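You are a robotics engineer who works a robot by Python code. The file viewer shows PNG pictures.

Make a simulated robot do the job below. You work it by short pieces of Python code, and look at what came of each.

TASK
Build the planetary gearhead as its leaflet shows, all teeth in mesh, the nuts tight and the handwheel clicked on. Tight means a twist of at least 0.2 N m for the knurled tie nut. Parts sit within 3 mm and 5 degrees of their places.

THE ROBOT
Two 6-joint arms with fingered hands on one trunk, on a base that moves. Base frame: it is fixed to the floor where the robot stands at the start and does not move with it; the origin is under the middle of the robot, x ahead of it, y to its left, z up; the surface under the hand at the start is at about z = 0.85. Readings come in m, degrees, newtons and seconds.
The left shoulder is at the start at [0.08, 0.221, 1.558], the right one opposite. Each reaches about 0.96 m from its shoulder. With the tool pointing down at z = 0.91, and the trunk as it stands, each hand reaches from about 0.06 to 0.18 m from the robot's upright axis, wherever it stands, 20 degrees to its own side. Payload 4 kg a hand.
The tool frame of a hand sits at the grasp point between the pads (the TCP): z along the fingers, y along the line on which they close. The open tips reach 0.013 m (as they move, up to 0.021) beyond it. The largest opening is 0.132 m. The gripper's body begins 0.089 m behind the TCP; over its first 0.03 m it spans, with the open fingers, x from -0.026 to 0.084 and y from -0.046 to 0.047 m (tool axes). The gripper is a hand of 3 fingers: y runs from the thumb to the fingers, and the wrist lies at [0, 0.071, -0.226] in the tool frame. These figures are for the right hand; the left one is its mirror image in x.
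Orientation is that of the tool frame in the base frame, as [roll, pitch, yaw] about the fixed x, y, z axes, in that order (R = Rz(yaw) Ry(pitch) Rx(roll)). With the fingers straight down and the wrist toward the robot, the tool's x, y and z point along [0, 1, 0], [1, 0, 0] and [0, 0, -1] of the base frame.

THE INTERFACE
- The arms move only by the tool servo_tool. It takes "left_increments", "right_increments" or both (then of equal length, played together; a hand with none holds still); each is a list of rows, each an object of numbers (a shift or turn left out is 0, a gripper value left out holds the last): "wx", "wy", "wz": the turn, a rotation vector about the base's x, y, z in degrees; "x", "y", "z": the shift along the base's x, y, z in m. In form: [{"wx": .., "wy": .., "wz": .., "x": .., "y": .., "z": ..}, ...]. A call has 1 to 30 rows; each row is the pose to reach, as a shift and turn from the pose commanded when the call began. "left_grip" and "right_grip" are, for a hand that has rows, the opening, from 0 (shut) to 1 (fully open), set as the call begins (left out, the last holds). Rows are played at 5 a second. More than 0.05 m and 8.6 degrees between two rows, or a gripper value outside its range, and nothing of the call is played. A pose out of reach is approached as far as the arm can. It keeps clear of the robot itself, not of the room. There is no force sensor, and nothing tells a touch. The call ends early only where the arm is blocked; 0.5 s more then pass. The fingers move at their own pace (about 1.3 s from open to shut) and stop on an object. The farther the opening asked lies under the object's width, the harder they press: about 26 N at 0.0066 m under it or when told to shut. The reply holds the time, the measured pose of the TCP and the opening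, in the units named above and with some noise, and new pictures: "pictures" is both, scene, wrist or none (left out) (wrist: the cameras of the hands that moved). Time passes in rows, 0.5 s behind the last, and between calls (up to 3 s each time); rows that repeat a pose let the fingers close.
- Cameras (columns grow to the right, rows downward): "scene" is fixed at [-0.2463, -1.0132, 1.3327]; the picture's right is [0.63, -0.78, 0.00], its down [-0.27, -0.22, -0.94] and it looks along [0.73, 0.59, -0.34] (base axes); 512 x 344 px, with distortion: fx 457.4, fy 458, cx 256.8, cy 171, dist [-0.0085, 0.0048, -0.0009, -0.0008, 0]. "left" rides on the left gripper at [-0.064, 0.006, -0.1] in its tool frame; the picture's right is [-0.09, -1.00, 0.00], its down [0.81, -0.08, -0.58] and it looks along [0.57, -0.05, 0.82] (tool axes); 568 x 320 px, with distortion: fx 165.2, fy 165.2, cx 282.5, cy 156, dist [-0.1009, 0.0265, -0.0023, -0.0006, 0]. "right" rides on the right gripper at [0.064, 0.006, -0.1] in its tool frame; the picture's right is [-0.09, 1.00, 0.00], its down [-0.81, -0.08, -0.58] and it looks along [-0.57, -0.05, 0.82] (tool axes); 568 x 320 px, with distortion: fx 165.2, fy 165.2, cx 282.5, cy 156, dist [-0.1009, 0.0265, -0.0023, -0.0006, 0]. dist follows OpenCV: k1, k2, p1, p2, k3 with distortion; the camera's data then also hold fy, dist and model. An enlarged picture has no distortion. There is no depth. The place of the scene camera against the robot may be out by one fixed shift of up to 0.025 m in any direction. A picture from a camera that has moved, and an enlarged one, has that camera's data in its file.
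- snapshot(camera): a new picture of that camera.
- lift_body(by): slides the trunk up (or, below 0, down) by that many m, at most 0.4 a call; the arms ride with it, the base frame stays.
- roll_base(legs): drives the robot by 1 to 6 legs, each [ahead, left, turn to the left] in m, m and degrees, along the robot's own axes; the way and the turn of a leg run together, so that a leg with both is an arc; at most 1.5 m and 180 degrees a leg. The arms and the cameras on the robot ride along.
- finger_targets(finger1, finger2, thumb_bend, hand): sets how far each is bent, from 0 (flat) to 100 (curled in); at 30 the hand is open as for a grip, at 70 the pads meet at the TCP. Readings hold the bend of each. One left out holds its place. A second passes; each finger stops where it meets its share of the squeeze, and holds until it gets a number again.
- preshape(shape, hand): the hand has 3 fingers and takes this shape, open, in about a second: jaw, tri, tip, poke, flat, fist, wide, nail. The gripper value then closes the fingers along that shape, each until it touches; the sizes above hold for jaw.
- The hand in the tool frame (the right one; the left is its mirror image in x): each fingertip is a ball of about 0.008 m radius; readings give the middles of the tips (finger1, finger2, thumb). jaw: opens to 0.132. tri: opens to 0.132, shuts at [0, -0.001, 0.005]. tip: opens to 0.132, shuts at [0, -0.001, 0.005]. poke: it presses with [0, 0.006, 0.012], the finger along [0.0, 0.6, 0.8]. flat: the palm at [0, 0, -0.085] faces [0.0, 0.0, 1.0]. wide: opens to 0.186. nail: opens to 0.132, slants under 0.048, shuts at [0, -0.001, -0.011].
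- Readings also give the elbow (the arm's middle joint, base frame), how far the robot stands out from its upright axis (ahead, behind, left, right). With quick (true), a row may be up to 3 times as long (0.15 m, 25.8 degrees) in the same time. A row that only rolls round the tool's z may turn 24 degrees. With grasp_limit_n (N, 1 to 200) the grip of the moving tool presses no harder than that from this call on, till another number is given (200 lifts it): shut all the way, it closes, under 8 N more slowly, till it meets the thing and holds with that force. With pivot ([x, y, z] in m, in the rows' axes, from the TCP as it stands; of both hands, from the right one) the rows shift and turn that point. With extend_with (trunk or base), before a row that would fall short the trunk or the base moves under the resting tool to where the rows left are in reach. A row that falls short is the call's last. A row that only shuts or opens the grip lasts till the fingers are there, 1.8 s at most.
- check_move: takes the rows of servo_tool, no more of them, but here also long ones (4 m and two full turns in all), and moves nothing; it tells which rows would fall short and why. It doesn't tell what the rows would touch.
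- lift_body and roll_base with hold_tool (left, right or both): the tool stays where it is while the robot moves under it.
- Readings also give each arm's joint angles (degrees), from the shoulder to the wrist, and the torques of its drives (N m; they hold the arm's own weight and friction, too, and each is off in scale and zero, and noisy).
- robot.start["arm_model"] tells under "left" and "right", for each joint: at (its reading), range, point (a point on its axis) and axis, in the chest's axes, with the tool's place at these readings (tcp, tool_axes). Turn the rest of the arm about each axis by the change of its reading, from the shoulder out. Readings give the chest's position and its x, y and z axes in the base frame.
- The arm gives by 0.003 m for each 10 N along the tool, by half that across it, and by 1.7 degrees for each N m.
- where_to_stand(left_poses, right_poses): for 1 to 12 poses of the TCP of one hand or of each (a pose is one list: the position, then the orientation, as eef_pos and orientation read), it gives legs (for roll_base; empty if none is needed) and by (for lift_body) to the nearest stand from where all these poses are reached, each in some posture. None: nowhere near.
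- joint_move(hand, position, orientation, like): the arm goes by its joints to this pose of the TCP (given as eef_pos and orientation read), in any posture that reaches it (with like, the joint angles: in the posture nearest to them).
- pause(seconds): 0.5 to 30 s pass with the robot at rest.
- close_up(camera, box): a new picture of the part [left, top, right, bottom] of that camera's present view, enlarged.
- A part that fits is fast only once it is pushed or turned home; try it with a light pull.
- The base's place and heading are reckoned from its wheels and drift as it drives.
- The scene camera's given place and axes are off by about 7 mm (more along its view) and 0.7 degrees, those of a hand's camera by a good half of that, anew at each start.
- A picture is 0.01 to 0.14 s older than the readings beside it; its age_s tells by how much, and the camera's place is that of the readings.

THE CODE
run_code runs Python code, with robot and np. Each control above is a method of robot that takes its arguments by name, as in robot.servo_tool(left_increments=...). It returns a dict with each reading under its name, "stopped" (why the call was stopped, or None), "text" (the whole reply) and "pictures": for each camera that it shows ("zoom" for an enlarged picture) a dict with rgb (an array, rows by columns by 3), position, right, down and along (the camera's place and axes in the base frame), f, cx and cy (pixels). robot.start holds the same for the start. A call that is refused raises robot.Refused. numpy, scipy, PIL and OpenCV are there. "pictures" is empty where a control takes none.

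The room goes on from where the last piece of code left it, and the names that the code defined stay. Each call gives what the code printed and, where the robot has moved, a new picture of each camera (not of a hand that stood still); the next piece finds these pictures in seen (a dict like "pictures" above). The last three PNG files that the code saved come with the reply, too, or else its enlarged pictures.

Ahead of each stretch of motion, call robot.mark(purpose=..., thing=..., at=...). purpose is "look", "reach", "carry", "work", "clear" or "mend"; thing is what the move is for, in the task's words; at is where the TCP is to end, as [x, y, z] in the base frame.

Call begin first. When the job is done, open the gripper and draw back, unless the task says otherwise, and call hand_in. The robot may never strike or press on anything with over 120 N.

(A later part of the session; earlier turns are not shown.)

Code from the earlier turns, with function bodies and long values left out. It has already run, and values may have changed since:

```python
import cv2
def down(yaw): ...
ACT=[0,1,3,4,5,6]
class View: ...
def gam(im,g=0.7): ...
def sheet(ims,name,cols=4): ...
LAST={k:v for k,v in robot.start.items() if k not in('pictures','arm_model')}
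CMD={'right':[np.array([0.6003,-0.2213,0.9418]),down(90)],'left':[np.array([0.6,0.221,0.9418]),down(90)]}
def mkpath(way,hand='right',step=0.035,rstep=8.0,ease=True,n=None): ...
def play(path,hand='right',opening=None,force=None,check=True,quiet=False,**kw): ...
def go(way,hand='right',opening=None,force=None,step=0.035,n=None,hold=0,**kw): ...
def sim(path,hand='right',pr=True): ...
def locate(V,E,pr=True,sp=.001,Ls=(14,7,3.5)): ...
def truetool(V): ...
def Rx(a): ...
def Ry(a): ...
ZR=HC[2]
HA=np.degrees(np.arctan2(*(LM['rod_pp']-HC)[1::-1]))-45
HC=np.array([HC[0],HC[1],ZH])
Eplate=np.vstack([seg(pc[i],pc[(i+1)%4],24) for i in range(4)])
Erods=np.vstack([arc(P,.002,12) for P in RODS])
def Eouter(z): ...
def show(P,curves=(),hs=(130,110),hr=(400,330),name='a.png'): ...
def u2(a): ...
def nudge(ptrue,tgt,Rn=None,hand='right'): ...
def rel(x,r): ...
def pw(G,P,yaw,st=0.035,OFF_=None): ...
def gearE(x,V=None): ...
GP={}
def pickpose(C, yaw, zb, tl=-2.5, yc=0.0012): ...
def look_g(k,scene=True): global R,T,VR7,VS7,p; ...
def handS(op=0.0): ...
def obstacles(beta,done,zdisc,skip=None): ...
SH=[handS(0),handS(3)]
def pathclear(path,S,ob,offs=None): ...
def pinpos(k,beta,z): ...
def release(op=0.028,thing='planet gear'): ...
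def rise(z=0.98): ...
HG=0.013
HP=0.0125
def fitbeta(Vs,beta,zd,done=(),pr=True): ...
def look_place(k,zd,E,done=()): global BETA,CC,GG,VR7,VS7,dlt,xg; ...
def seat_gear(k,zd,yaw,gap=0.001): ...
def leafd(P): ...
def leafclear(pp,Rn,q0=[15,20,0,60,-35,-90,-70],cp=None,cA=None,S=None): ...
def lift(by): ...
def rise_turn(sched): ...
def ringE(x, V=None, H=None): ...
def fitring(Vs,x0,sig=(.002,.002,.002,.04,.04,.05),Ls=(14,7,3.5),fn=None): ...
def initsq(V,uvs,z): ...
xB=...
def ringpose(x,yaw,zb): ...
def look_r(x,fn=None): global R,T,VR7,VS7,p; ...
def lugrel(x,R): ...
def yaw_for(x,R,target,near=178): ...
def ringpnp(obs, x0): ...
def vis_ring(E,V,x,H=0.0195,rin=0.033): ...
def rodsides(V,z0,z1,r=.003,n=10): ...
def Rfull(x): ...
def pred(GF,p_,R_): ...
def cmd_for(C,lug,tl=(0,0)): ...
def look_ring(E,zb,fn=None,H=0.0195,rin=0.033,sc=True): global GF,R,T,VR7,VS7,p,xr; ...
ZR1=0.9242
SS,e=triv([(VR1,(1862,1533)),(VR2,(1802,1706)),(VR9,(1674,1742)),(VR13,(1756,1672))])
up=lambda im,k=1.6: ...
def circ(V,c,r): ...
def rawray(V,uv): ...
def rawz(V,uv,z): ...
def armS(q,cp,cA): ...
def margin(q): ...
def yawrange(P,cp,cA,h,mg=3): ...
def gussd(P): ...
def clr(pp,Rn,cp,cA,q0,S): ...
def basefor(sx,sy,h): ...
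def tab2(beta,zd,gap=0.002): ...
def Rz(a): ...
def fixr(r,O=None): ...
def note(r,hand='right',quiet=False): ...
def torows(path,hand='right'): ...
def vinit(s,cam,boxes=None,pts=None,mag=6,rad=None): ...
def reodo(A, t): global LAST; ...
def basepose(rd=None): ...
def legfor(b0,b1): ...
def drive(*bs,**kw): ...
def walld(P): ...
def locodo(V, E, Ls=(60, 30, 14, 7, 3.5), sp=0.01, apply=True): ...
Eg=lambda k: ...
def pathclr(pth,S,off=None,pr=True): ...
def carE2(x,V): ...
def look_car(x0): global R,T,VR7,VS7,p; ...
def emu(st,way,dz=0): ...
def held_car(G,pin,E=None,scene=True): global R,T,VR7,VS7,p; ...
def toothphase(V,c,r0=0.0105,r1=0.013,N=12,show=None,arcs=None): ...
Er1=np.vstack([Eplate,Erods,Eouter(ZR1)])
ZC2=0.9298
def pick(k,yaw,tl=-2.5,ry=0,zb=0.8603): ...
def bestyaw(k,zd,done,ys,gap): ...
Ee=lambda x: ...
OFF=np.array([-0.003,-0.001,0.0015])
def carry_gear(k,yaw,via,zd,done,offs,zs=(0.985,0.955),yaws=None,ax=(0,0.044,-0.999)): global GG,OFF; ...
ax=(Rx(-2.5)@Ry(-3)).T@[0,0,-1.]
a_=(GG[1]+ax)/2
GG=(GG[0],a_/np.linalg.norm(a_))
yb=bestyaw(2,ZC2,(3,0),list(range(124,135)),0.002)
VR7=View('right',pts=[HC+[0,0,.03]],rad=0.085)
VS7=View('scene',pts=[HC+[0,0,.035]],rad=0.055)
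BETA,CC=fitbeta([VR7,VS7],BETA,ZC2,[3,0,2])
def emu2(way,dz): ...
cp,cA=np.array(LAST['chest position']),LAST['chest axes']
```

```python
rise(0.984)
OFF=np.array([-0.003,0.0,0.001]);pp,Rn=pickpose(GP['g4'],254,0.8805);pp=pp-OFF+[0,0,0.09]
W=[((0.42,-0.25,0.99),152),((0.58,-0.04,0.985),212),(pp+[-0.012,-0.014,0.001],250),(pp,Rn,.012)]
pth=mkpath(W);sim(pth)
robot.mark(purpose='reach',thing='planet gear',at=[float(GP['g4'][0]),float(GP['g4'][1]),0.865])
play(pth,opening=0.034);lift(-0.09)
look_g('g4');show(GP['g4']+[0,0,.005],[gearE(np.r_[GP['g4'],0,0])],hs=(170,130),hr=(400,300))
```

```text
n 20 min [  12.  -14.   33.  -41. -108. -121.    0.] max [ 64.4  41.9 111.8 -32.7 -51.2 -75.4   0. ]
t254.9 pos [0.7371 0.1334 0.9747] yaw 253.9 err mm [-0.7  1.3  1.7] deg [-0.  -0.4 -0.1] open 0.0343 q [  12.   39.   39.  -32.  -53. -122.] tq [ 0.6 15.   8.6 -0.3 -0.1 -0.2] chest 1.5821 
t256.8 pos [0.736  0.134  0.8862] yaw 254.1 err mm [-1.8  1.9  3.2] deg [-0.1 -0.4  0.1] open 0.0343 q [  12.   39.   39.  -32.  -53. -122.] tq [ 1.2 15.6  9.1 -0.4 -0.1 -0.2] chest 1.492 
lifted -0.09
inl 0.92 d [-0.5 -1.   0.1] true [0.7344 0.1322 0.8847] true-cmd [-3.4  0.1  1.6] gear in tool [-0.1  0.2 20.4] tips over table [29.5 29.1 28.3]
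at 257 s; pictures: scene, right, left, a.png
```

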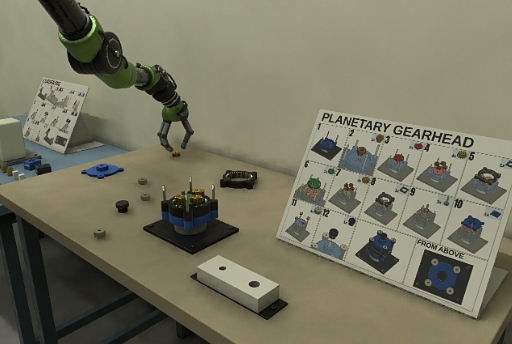

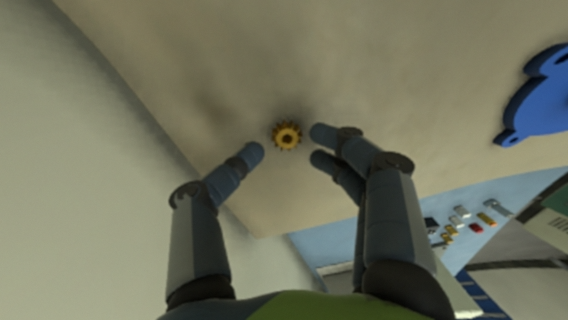

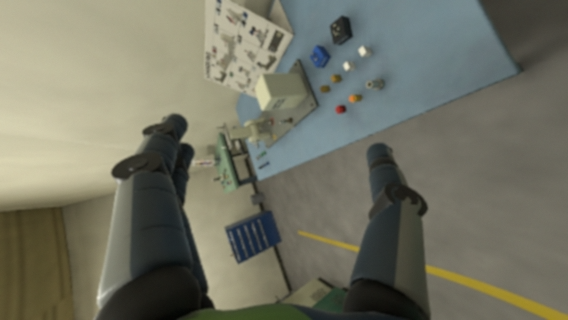

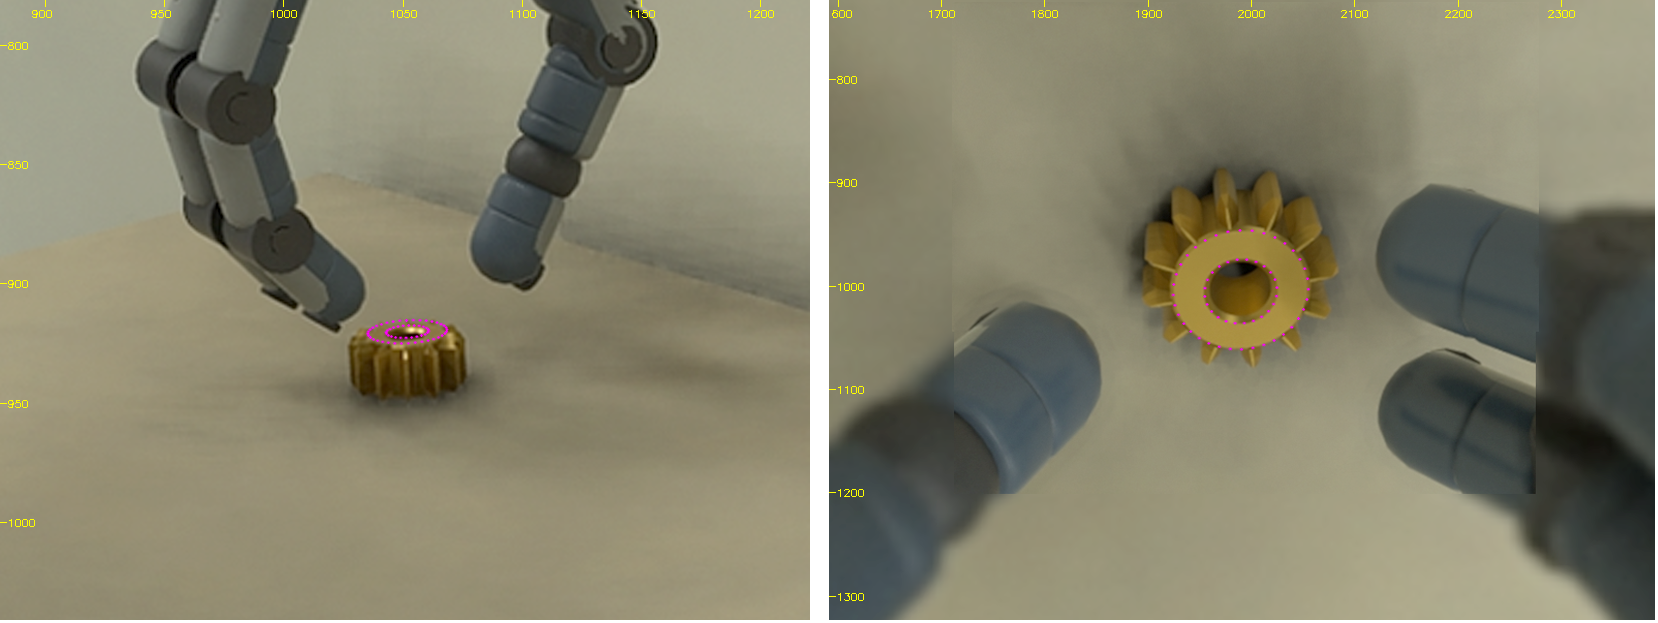

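```python
pick('g4',254,zb=0.8600)
CC=HC[:2]+[0.0006,-0.0005];BETA=-6.4
carry_gear(1,174,[((0.66,0.04,0.945),238),((0.46,-0.20,0.989),192)],ZC2,(3,0,2),(-0.0035,0.0,0.0024),zs=(0.987,0.972),yaws=(176,174))
look_place(1,ZC2,Er1,(3,0,2))
```

```text
t258.3 pos [0.7372 0.133  0.8653] yaw 254.1 err mm [-0.4  0.8  3.3] deg [-0.1 -0.5  0.1] open 0.0344 q [  12.   42.   30.  -35.  -48. -118.] tq [-0.4 14.7  7.7 -0.  -0.3 -0.2] chest 1.492 
t259.8 pos [0.7363 0.1333 0.864 ] yaw 253.9 err mm [-1.3  1.2  2. ] deg [-0.1 -0.4 -0.1] open 0.0221 q [  12.   42.   29.  -35.  -48. -117.] tq [ 0.2 14.5  7.5  0.1 -0.4 -0.3] chest 1.4919 
[[0.0127, 0.0155, 0.0045], [-0.0127, 0.0162, 0.0045], [-0.0009, -0.0192, 0.0029]] [65.0, 65.0, 63.0]
n 25 min [  12.  -17.   25.  -37. -100. -124.    0.] max [  63.    44.2  128.8  -30.4  -46.5 -113.9    0. ]
clear [30. 13. 13. 19. 19. 13. 11. 10.]
t265.2 pos [ 0.3863 -0.2903  0.9598] yaw 173.9 err mm [-2.9  0.9  1.9] deg [-0.3  0.  -0.1] open 0.021 q [  63.  -18.  125.  -36.  -94. -114.] tq [ 0.2  3.   9.  -0.4 -0.1 -0.1] chest 1.4919 
locate inl 0.58 d [ 0.05  0.17 -0.08] [-0.21 -0.07 -0.33] true [ 0.3856 -0.2906  0.9599] yaw 173.75 true-cmd [-3.62  0.55  2.02]
gear [ 0.3859 -0.2906  0.9605] [-0.5  2.4] 0.86
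in tool [-0.29  0.   -0.57] [-0.037  0.05  -0.998] tips radial/above [(6.3, -4.0), (6.6, -4.9), (5.3, -4.4)]
beta -6.4 centre [ 0.8  -0.44] dz 0.66 inl 0.59
pin foot - gear bottom (mm) [  1.22  -0.65 -17.69]
at 265 s; pictures: scene, right, a.png
```

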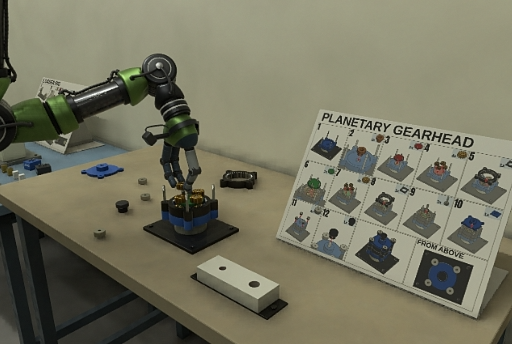

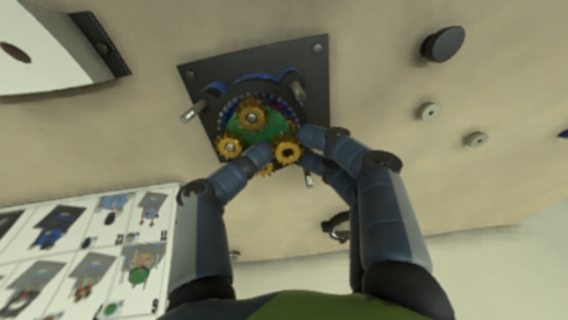

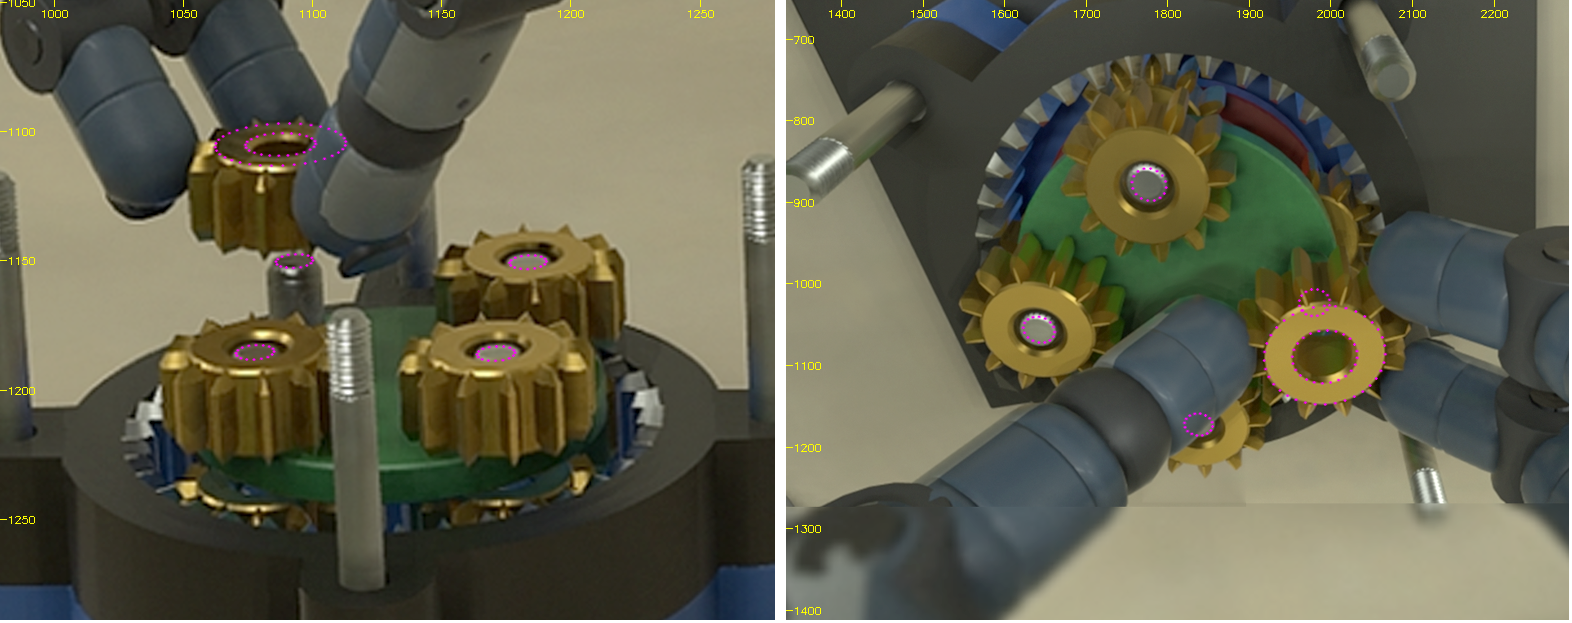

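```python
a_=(GG[1]+np.array([0,0.044,-0.999])*0.5);GG=(GG[0],a_/np.linalg.norm(a_))
yb=bestyaw(1,ZC2,(3,0,2),list(range(169,180)),0.003)
seat_gear(1,ZC2,yb,gap=0.003)
release(0.027)
VR7=View('right',pts=[HC+[0,0,.03]],rad=0.085);VS7=View('scene',pts=[HC+[0,0,.035]],rad=0.055);p,R=locate(VR7,Er1);BETA,CC=fitbeta([VR7,VS7],BETA,ZC2,[3,0,2,1])
show(HC+[0,0,.035],[gearE(np.r_[CC+.024*u2(BETA+90*k),ZC2+HG+.0005,0,0]) for k in range(4)],hs=(150,120),hr=(480,380))
```

```text
[(169, 1.1), (170, 1.5), (171, 1.9), (172, 1.8), (173, 1.7), (174, 1.3), (175, 0.9), (176, 0.6), (177, 0.2), (178, -0.2), (179, -0.5)]
t267.0 pos [ 0.3883 -0.2922  0.946 ] yaw 171.3 err mm [-1.6 -0.3  2.8] deg [-0.2  0.3  0.1] open 0.0213 q [  64.  -18.  123.  -35.  -92. -110.] tq [ 0.7  3.   9.6 -0.3 -0.2 -0.2] chest 1.4919 
locate inl 0.64 d [-0.05 -0.07 -0.07] [-0.89 -0.33  0.8 ] true [ 0.3869 -0.2916  0.9457] yaw 171.29 true-cmd [-3.    0.29  2.53]
beta -6.6 centre [ 0.89 -0.43] dz 0.70 inl 0.70
at 268 s; pictures: scene, right, a.png
```

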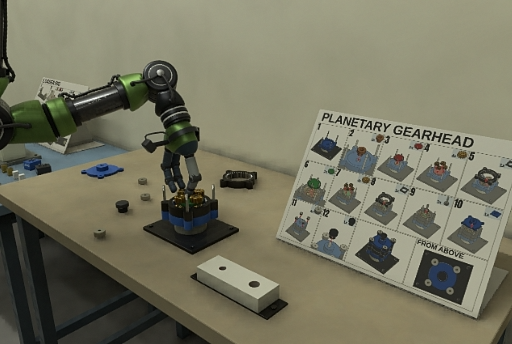

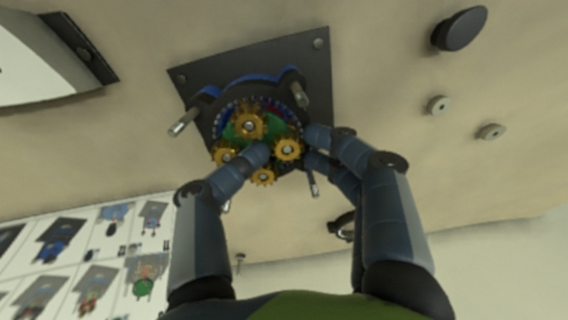

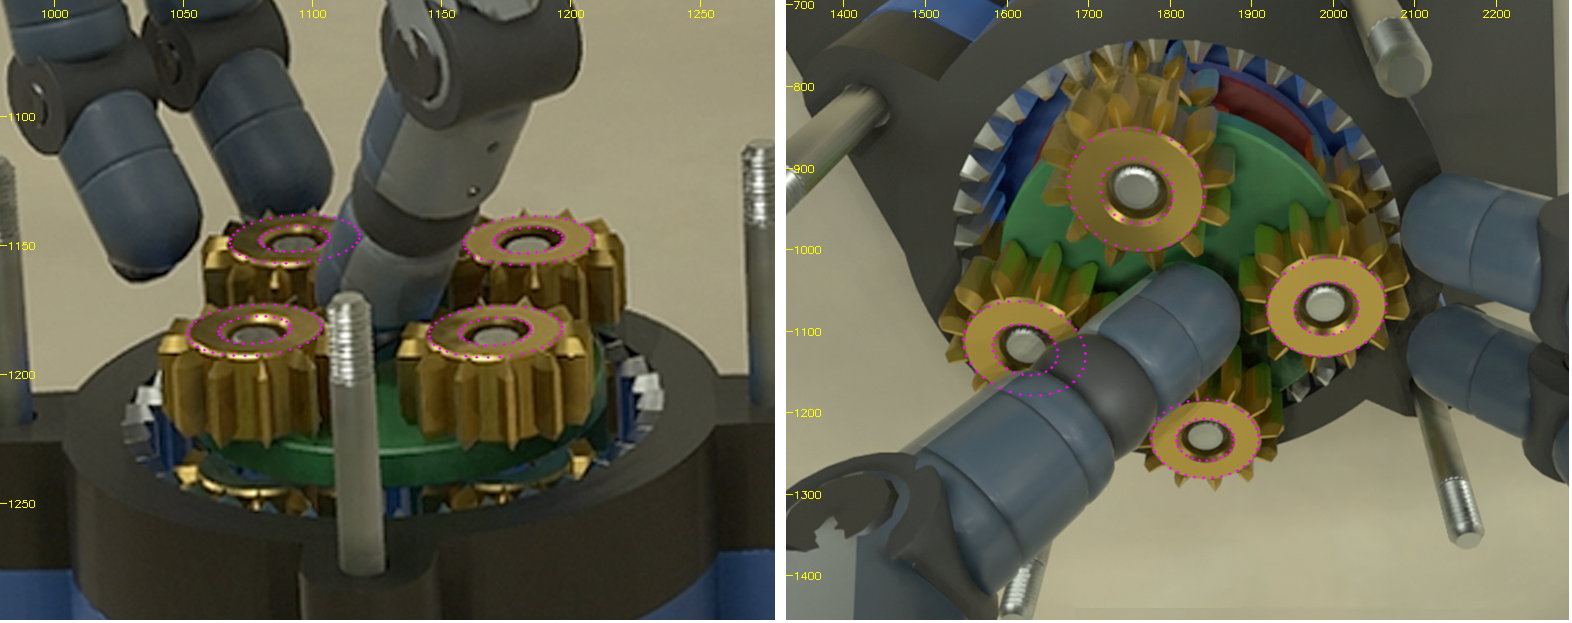

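```python
rise(0.984)
YB=np.degrees(xB[5])+225;OFF=np.array([-0.003,0.0,0.002]);pp,Rn=ringpose(xB,YB,0.891);pp=pp-OFF
W=[((0.47,-0.262,0.988),182),((0.62,-0.212,0.965),203),(pp+[-0.004,0,0.028],Rn,.025),(pp+[0,0,0.01],Rn,.014),(pp,Rn,.007)]
pth=mkpath(W);sim(pth);print(pathclear(pth,handS(46),obstacles(BETA,(0,1,2,3),ZC2))[:6].round(0))
robot.mark(purpose='reach',thing='ring gear',at=[float(xB[0]),float(xB[1]),0.866])
play(pth,opening=0.108);look_r(xB)
```

```text
n 14 min [  41.  -14.   73.  -40. -100. -120.    0.] max [  59.7   18.7  126.8  -34.7  -72.2 -113.7    0. ]
[ 17.  13.  27.  62.  93. 119.]
t273.3 pos [ 0.6833 -0.1991  0.8949] yaw 210.3 err mm [-1.1 -0.2  1.3] deg [-0.1 -0.1  0.1] open 0.1073 q [  41.   18.   75.  -35.  -72. -116.] tq [-0.4 10.6 10.8 -0.3 -0.2 -0.2] chest 1.4932 
locate inl 0.97 d [ 0.01  0.09 -0.06] [-1.3  -0.68 -1.19] true [ 0.682  -0.1987  0.8947] yaw 210.10 true-cmd [-2.38  0.16  1.11]
in tool [ 0.6  0.9 24.1] [[0.012, 0.0622, 0.005], [-0.0123, 0.0611, 0.0049], [0.0004, -0.0625, 0.0046]]
at 273 s; pictures: scene, right, a.png
```

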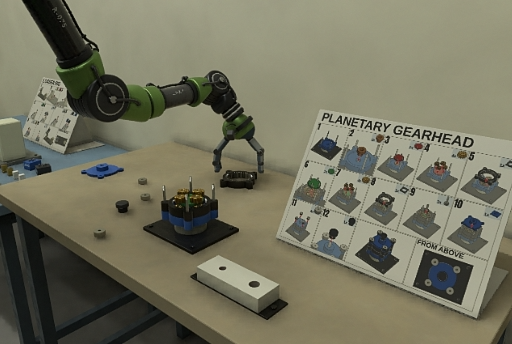

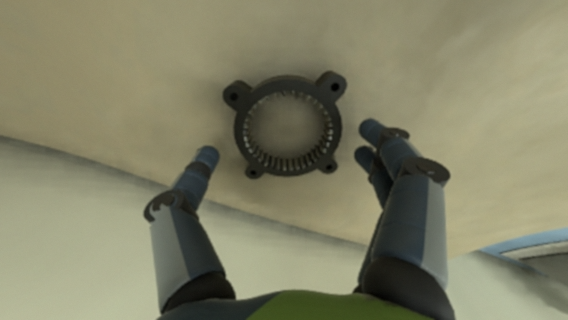

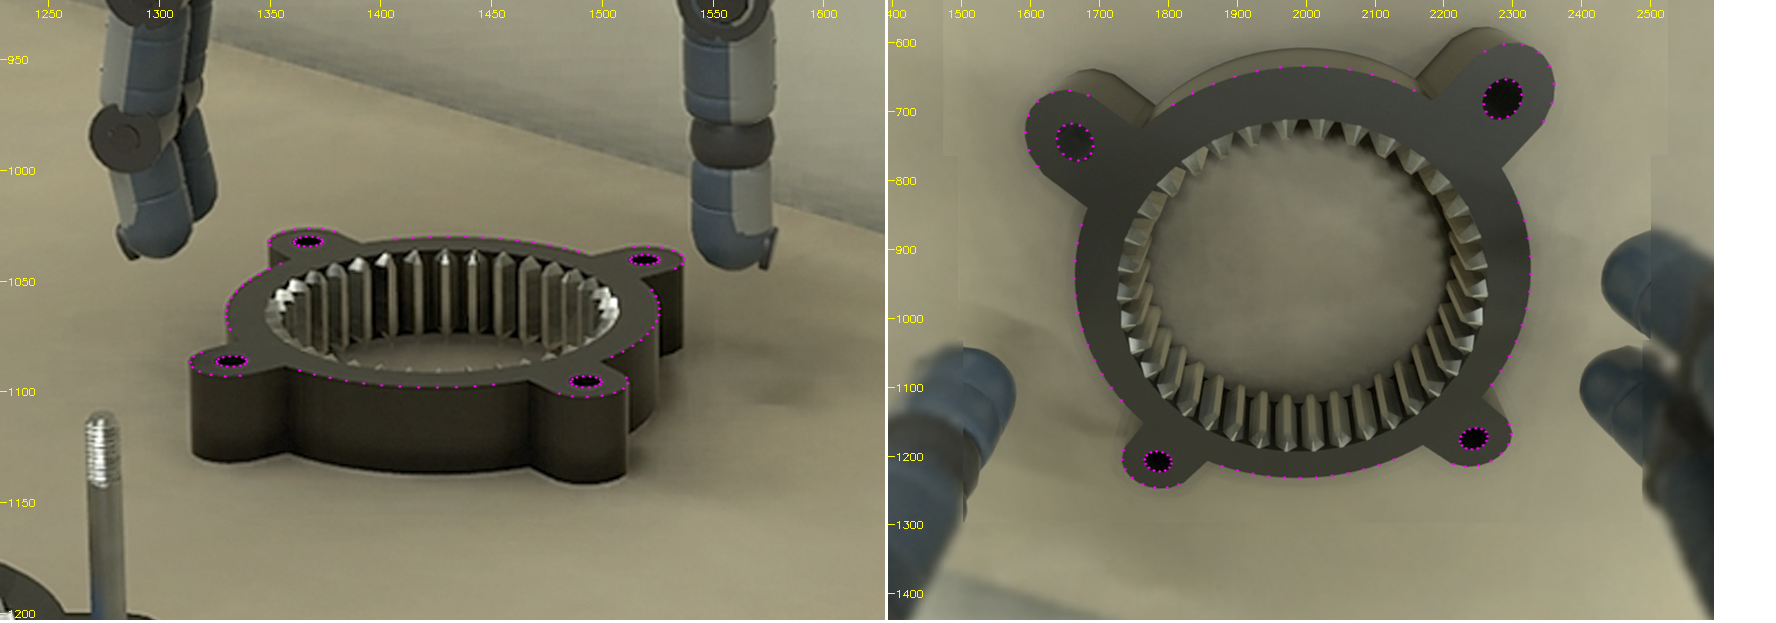

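```python
w=nudge(p,*ringpose(xB,YB,0.8615))
go([(w[0]+[0,0,0.01],w[1]),(w[0],w[1],0.005)],step=0.01)
go([(CMD['right'][0],None)],opening=0.0,force=12,n=1)
print(LAST['right_fingertips'],LAST['right_bend'])
VR7=View('right',pts=[xB[:3]],rad=0.07);VS7=View('scene',pts=[xB[:3]+[0,0,.01]],rad=0.075)
VR7.d[3:]=CMD['right'][0]+[-.0024,.0002,.0014]-truetool(VR7)[0];p,R=truetool(VR7);T=p+np.array(LAST['right_fingertips'])@R.T
xr=fitring([VR7],xB,sig=(.003,.003,.002,.04,.04,.08),Ls=(30,14,7,3.5));GR=rel(xr,47.1);GF=(R.T@(xr[:3]-p),R.T@Rfull(xr));yw=yaw_for(xr,R,HA+45);print(yw)
show(xB[:3],[ringE(xr)],hs=(200,140),hr=(700,520))
```

```text
t274.6 pos [ 0.6829 -0.1982  0.8672] yaw 210.3 err mm [-0.9  0.8  2.2] deg [-0.1 -0.1  0.1] open 0.1073 q [  41.   18.   69.  -36.  -68. -113.] tq [ 0.4 10.2  9.5 -0.5 -0.1 -0.2] chest 1.4932 
t276.1 pos [ 0.6828 -0.1987  0.8668] yaw 210.3 err mm [-1.   0.4  1.8] deg [-0.  -0.   0.1] open 0.0868 q [  41.   18.   69.  -36.  -68. -113.] tq [ 1.1 11.8  9.4 -0.1 -0.2 -0.1] chest 1.4932 
[[0.0112, 0.0511, 0.005], [-0.012, 0.0521, 0.0053], [-0.0002, -0.0522, 0.0037]] [44.0, 44.0, 44.0]
ring [ 0.6814 -0.1985  0.871 ] tilt [-0. -0.] lug -14.76 inl 0.90
in tool [-0.19  0.29 -4.58] [ 0.001 -0.003 -1.   ] tips radial/above [(5.0, -9.7), (6.0, -10.0), (5.4, -8.1)]
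177.64539259937055
at 276 s; pictures: scene, right, a.png
```

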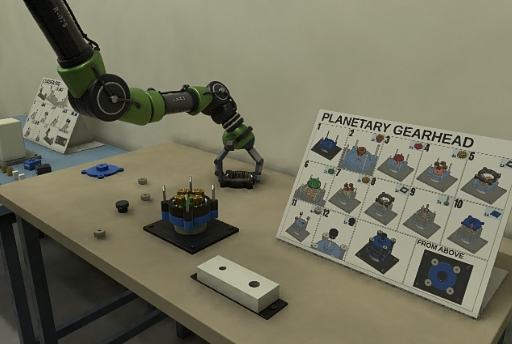

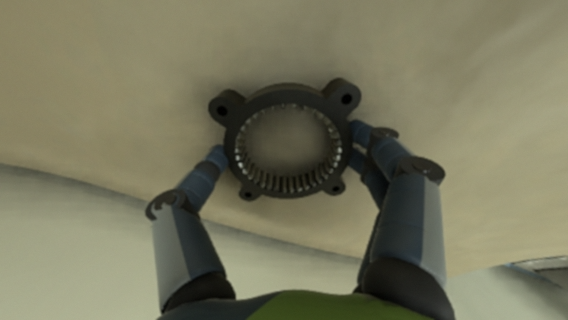

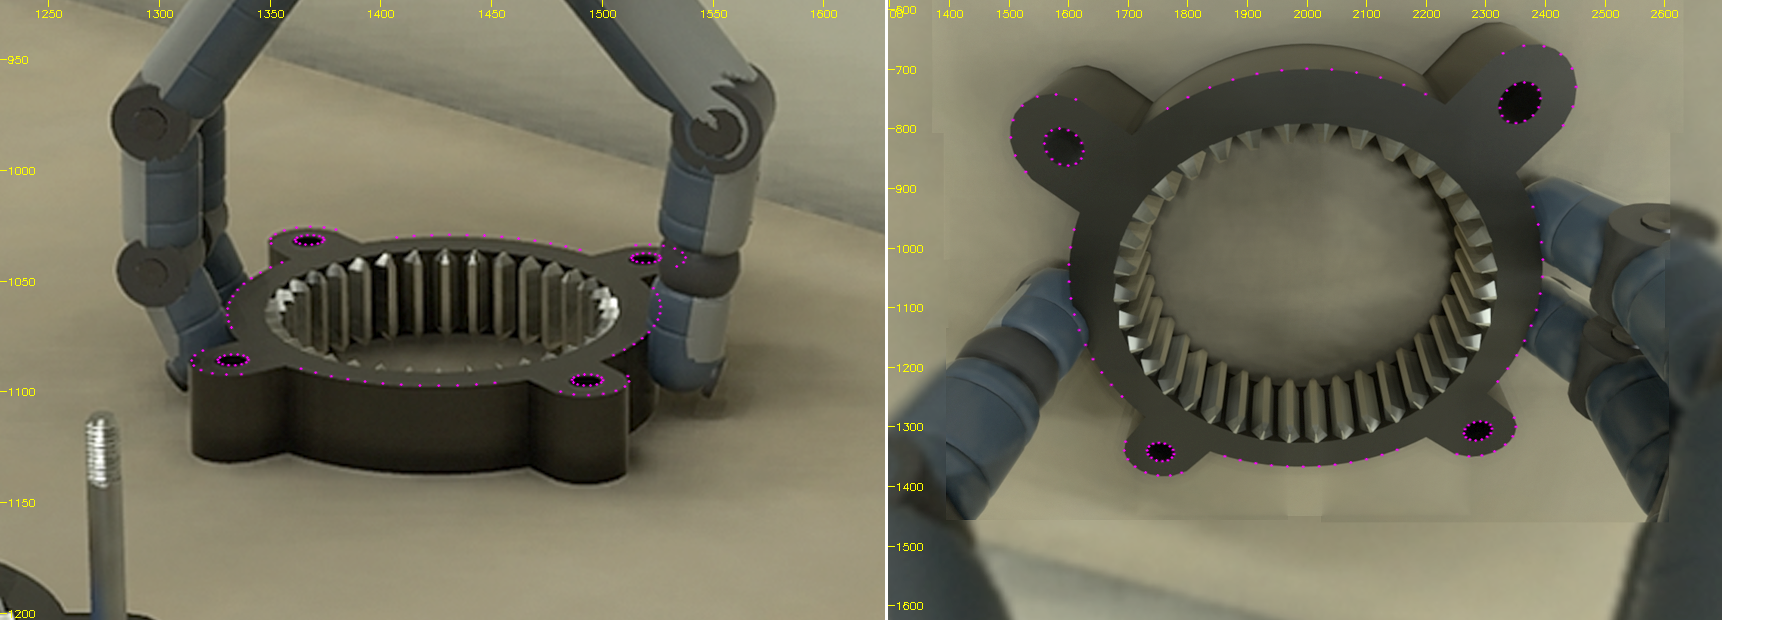

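```python
OFF=np.array([-0.0033,0.0002,0.002]);c,Rc=CMD['right'];G0=(GR[0]+[0,0,0.001],np.array([0,0,-1.]))
W=[(c+[0,0,0.006],Rc,.004),(c+[0,0,0.03],Rc,.012),pw(G0,[0.635,-0.215,0.955],203),pw(G0,[0.53,-0.258,0.997],190),pw(G0,[HC[0]+0.02,HC[1]+0.008,0.997],yw+.5,.03),pw(G0,[HC[0],HC[1],ZR+0.0195+0.005],yw,.008)]
pth=mkpath(W);Q=sim(pth)
robot.mark(purpose='carry',thing='ring gear',at=[float(HC[0]),float(HC[1]),0.94])
play(pth)
Egear=np.vstack([gearE(np.r_[CC+.024*u2(BETA+90*k),ZC2+HG+.0006,0,0]) for k in range(4)])
look_ring(np.vstack([Eplate,Eouter(ZR1),Egear]),ZR1)
```

```text
n 18 min [  41.  -16.   68.  -38.  -97. -121.    0.] max [  65.8   19.   127.9  -35.4  -68.2 -113.     0. ]
t280.1 pos [ 0.3838 -0.3146  0.985 ] yaw 178.0 err mm [-2.3  0.7  2.4] deg [-0.1  0.1  0.4] open 0.0796 q [  67.  -17.  128.  -36.  -92. -122.] tq [ 0.9  4.1 12.5 -0.8  0.1 -0.1] chest 1.4924 
locate inl 0.86 d [ 0.    0.16 -0.04] [-0.1   0.95  0.83] true [ 0.3827 -0.3144  0.9858] yaw 177.92 true-cmd [-3.45  0.83  3.17]
ring [ 0.3822 -0.3129  0.9899] tilt [-1.7 -0.8] lug -45.63 inl 0.35
ring [ 0.3822 -0.3135  0.9896] tilt [-2.  -0.2] lug -45.83 inl 0.37
in tool [ 0.57  1.21 -3.95] [ 0.016  0.029 -0.999] tips radial/above [(2.0, -7.7), (3.8, -8.2), (1.9, -10.0)]
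bottom - HC (mm) [-0.68  0.96] over rods 6.5 lug err -88.57
at 280 s; pictures: scene, right, a.png
```

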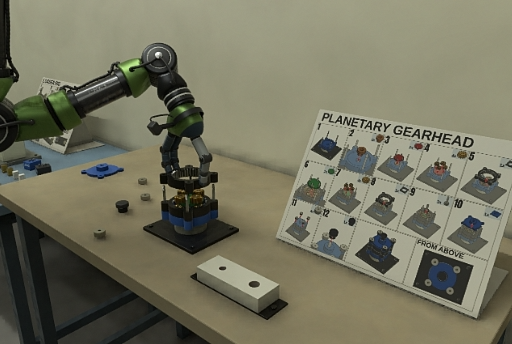

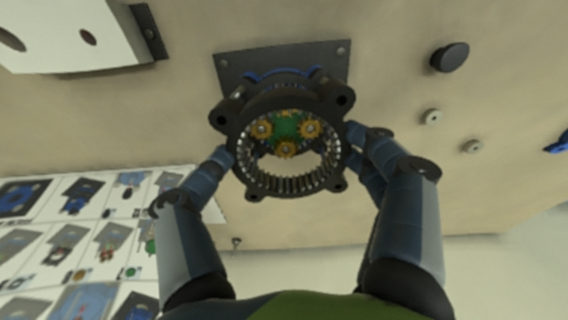

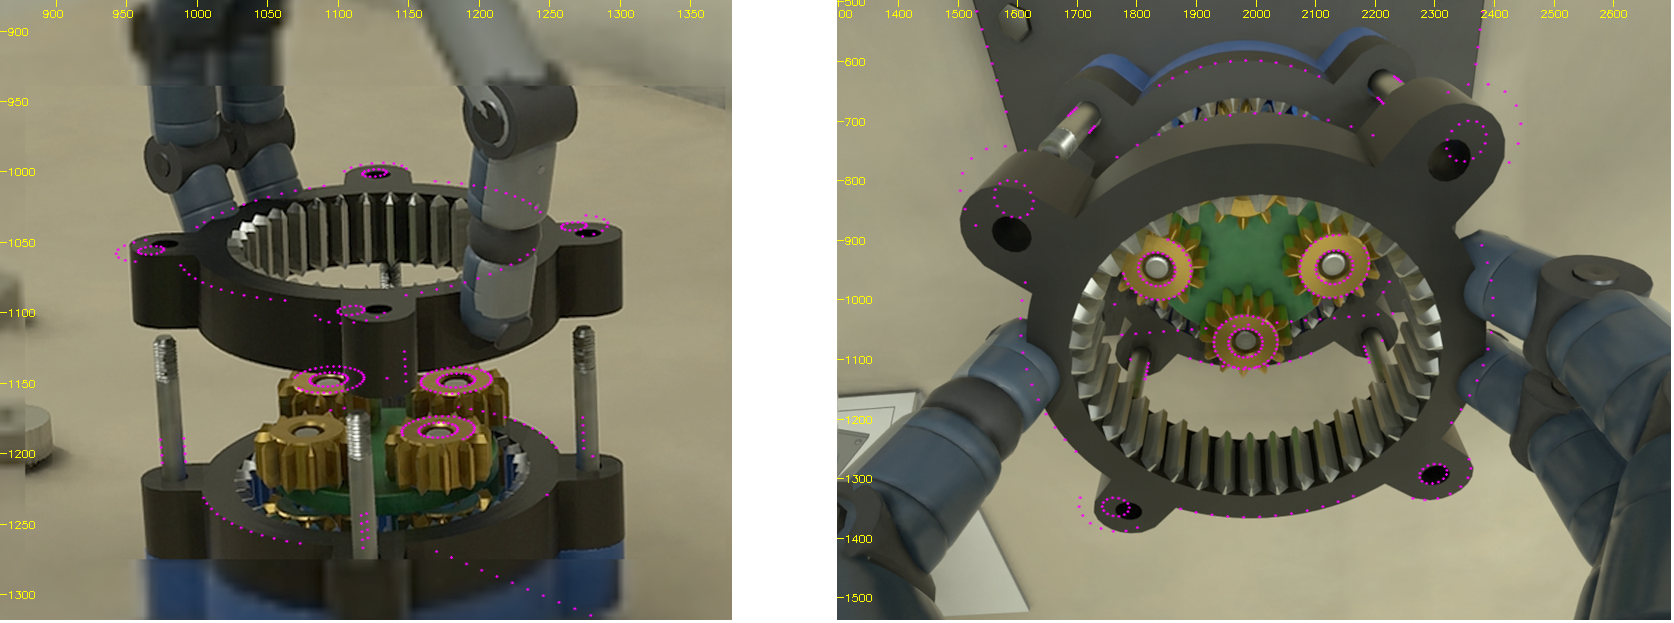

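```python
x0=xr.copy();x0[5]+=np.pi/2
x1=ringpnp([(VS7,0,(1127,1002)),(VS7,1,(977,1051)),(VS7,2,(1128,1098)),(VS7,3,(1277,1043)),(VR7,0,(2302,1292)),(VR7,1,(2325,766)),(VR7,2,(1591,889)),(VR7,3,(1787,1353))],x0)
GF=(R.T@(x1[:3]-p),R.T@Rfull(x1))
look_ring(np.vstack([Eplate,Eouter(ZR1),Egear]),ZR1)
```

```text
[ 0.5  0.4 -0.3  0.4  0.5 -0.4 -0.   0.8 -0.4  0.8  0.3 -0.8  0.   0.4  0.2 -0.1]
locate inl 0.83 d [0.04 0.08 0.06] [-0.29  0.71  0.61] true [ 0.3827 -0.3145  0.9857] yaw 178.02 true-cmd [-3.48  0.76  3.04]
ring [ 0.3865 -0.3142  0.9884] tilt [0.  1.8] lug 47.42 inl 0.85
ring [ 0.3865 -0.314   0.9886] tilt [0.  1.7] lug 47.25 inl 0.84
in tool [-3.81  0.55 -2.82] [-0.027 -0.002 -1.   ] tips radial/above [(3.5, -8.7), (3.3, -8.2), (1.7, -7.4)]
bottom - HC (mm) [2.86 0.72] over rods 5.3 lug err 4.49
at 280 s; pictures: a.png
```

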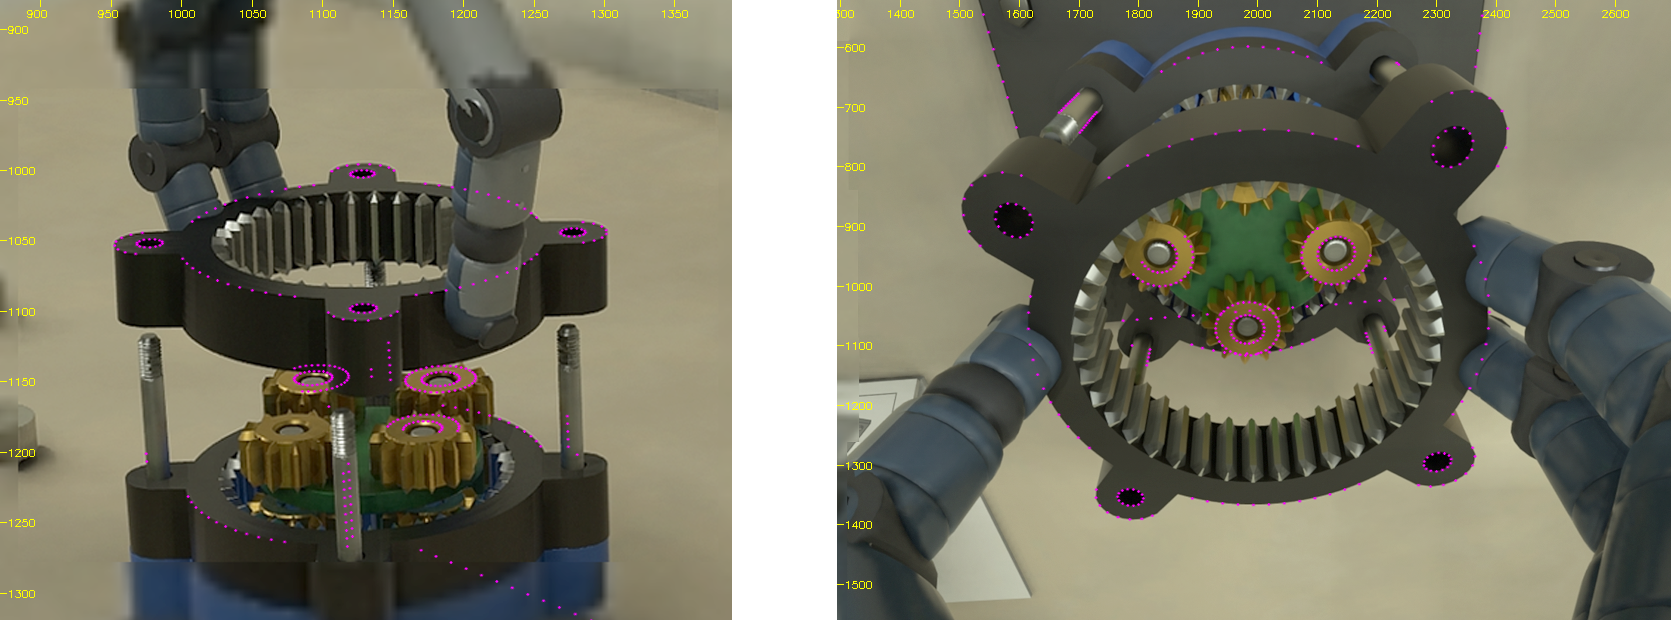

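```python
go([cmd_for([HC[0],HC[1],ZR+0.0195+0.003],HA+45)],n=2)
E2=np.vstack([Eplate,Eouter(ZR1),Egear]);look_ring(E2,ZR1)
```

```text
t281.0 pos [ 0.3813 -0.3139  0.9829] yaw 173.2 err mm [-1.4  1.8  2.7] deg [-0.1  0.1  0.1] open 0.0796 q [  67.  -18.  128.  -37.  -92. -117.] tq [ 1.1  3.7 13.4 -0.9  0.  -0.1] chest 1.4924 
locate inl 0.82 d [-0.01  0.16  0.03] [-0.76 -0.49 -0.03] true [ 0.3796 -0.3145  0.9829] yaw 173.21 true-cmd [-3.15  1.19  2.66]
ring [ 0.3833 -0.3145  0.9858] tilt [-0.2  0.2] lug 42.60 inl 0.87
ring [ 0.3834 -0.3143  0.9858] tilt [-0.2  0. ] lug 42.58 inl 0.85
in tool [-3.8   0.55 -2.78] [-0.027 -0.003 -1.   ] tips radial/above [(3.4, -8.7), (3.3, -8.2), (1.7, -7.3)]
bottom - HC (mm) [0.29 0.35] over rods 2.6 lug err -0.26
at 281 s; pictures: scene, right, a.png
```

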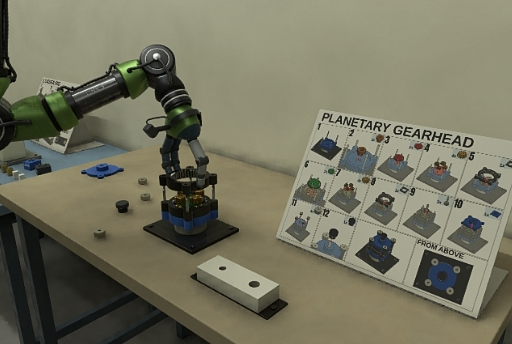

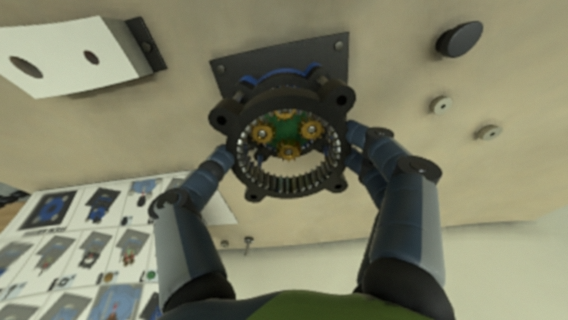

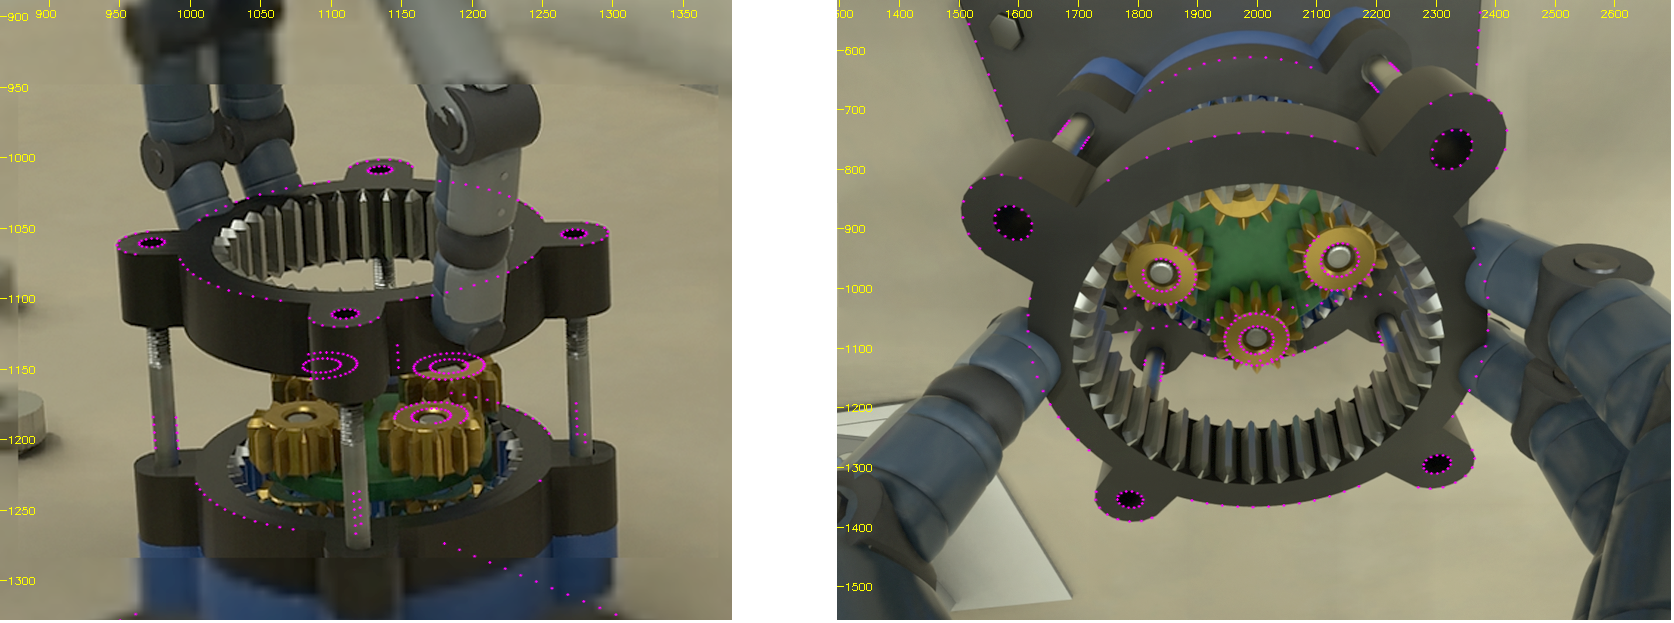

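```python
zt=ZR+0.0195;g0=GF[0].copy()
play([cmd_for([HC[0],HC[1],zt+dz],HA+45) for dz in (0.001,-0.001,-0.003,-0.006,-0.010)])
look_ring(E2,ZR1);assert abs(GF[0][2]-g0[2])<0.0015 and xr[2]<zt-0.008
play([cmd_for([HC[0],HC[1],z],HA+45) for z in (0.969,0.9655,0.9635,0.962,0.9605,0.959,0.9575)])
look_ring(np.vstack([Eplate,Eouter(ZR1)]),ZR1)
```

```text
t282.6 pos [ 0.3804 -0.3147  0.9713] yaw 173.3 err mm [-2.   1.4  3.6] deg [-0.2  0.1 -0.1] open 0.0797 q [  67.  -18.  127.  -36.  -91. -116.] tq [ 1.1  3.6 13.7 -0.8  0.1 -0.1] chest 1.4924 
locate inl 0.81 d [-0.15  0.01  0.  ] [-0.57 -0.27 -0.39] true [ 0.3794 -0.3151  0.9701] yaw 173.18 true-cmd [-3.06  1.01  2.47]
ring [ 0.3831 -0.3151  0.9729] tilt [-0.   0.1] lug 42.59 inl 0.85
ring [ 0.3833 -0.3146  0.9731] tilt [0.  0.1] lug 42.58 inl 0.85
in tool [-3.87  0.69 -2.79] [-0.032 -0.002 -0.999] tips radial/above [(3.3, -8.7), (3.2, -8.1), (1.8, -7.4)]
bottom - HC (mm) [ 0.13 -0.07] over rods -10.2 lug err -0.26
t284.4 pos [ 0.3813 -0.3161  0.9555] yaw 173.8 err mm [-1.  -0.   3.4] deg [-0.3  0.1  0.1] open 0.0797 q [  67.  -19.  124.  -36.  -88. -115.] tq [ 0.9  4.4 12.3 -0.8 -0.1 -0.2] chest 1.4924 
locate inl 0.83 d [-0.06  0.02  0.03] [-0.66 -0.15 -0.29] true [ 0.3789 -0.315   0.9548] yaw 173.64 true-cmd [-3.41  1.04  2.65]
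ring [ 0.3827 -0.3149  0.9575] tilt [-0.1 -0.5] lug 43.03 inl 0.74
ring [ 0.383  -0.3147  0.9578] tilt [ 0.  -0.4] lug 43.22 inl 0.67
in tool [-4.02  0.67 -2.77] [-0.02  -0.002 -1.   ] tips radial/above [(3.4, -8.5), (3.2, -8.2), (1.8, -7.3)]
bottom - HC (mm) [-0.04 -0.01] over rods -25.6 lug err 0.28
at 284 s; pictures: scene, right, a.png
```

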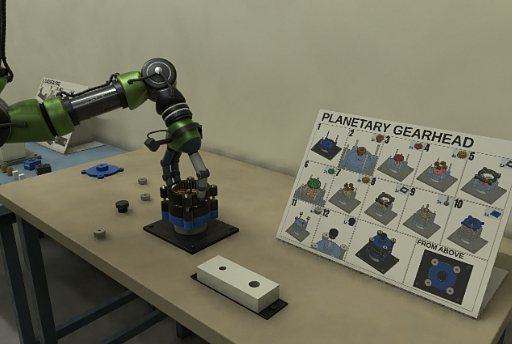

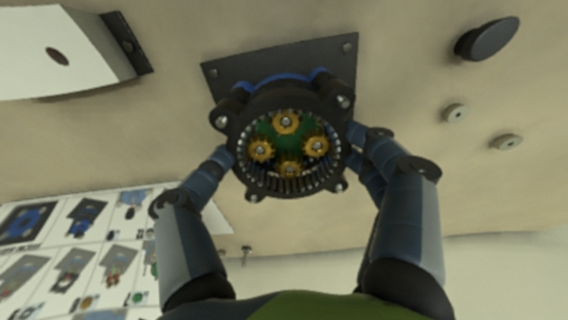

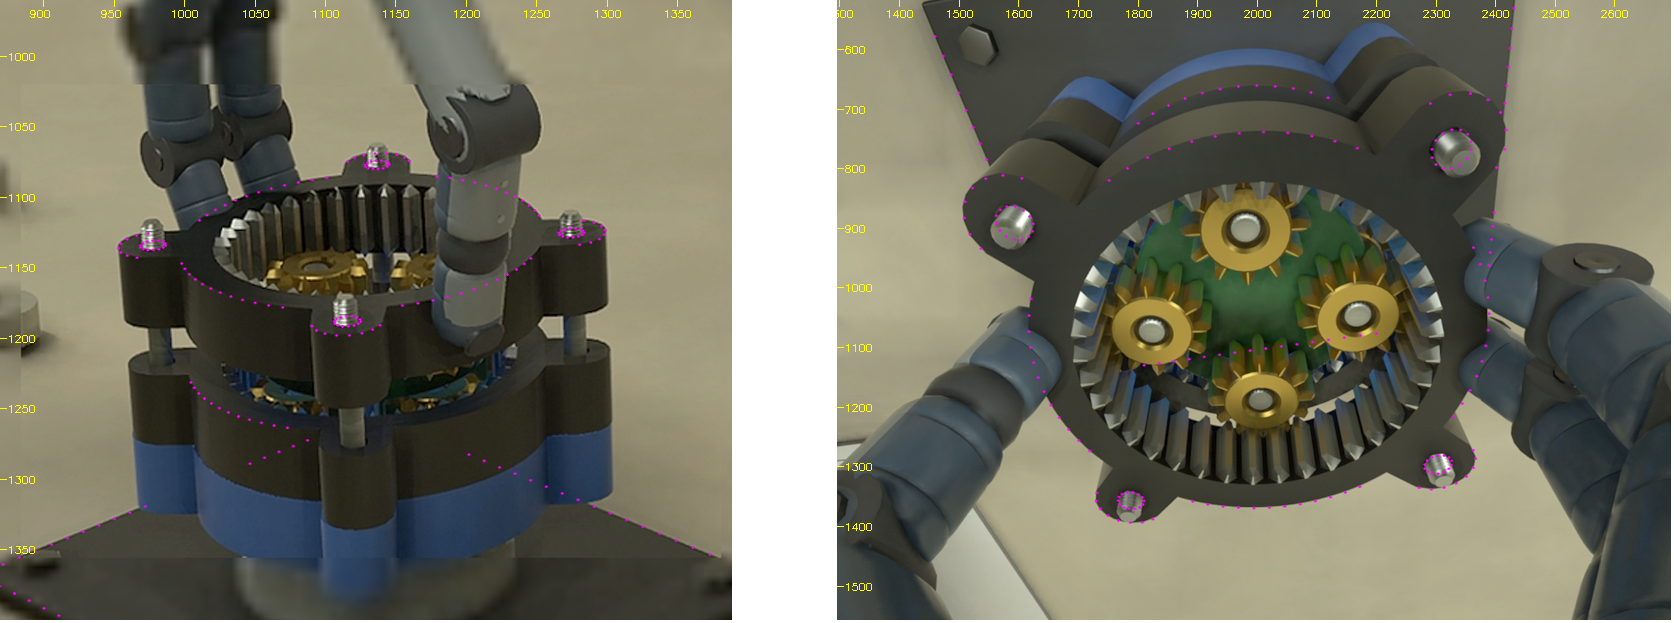

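```python
play([cmd_for([HC[0],HC[1],z],HA+45) for z in (0.9545,0.951,0.948,0.9458,0.9441)])
release(0.104,'ring gear')
rise(0.985)
VR7=View('right',pts=[HC+[0,0,.03]],rad=0.085);VS7=View('scene',pts=[HC+[0,0,.03]],rad=0.075)
x1=fitring([VS7],np.r_[HC[:2],0.944,0,0,np.radians(HA+45)],sig=(.0005,.0005,.002,.01,.01,.01));ZR2=x1[2];Er2=np.vstack([Eplate,Erods,Eouter(ZR2)])
p,R=locate(VR7,Er2);BETA,CC=fitbeta([VR7,VS7],BETA,ZC2,[0,1,2,3]);VR16=VR7;VR16.addpts([SS],0.05)
show(HC+[0,0,.03],[ringE(x1)],hs=(200,160),hr=(520,420))
ims=[];ths=[]
for k in range(4):
    c=np.r_[CC+.024*u2(BETA+90*k),ZC2+HG-0.0005];th=toothphase(VR16,c);O=gam(VR16.ortho(c,0.018,400),.7).copy()
    for j in range(12): u=200+np.array([1,-1])*u2(th+30*j)*0.0145/0.018*200;cv2.circle(O,(int(u[0]),int(u[1])),3,(255,0,255),-1)
    ims.append(O);phi=BETA+90*k;ths.append((2*phi-th+15)%30);print(k,round(th,1),'sun tooth at',round(ths[-1],1))
sheet(ims,'b.png')
```

```text
t285.8 pos [ 0.3795 -0.315   0.9446] yaw 173.0 err mm [-2.9  1.1  6. ] deg [-0.3 -0.1 -0.4] open 0.0786 q [  67.  -18.  122.  -37.  -87. -113.] tq [ 0.   3.8  9.  -0.3  0.3 -0.2] chest 1.4933 
ring [ 0.3829 -0.3146  0.9444] tilt [-0.   0.1] lug 43.41 inl 0.73
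locate inl 0.83 d [-0.07 -0.15 -0.05] [-1.71  0.86 -0.71] true [ 0.3797 -0.3155  0.9863] yaw 173.33 true-cmd [-2.75  0.57  1.26]
beta -6.8 centre [ 1.   -0.43] dz 0.65 inl 0.71
0 -5.7 sun tooth at 7.2
1 -2.5 sun tooth at 4.0
2 -9.1 sun tooth at 10.6
3 -10.9 sun tooth at 12.4
at 289 s; pictures: scene, right, a.png, b.png
```

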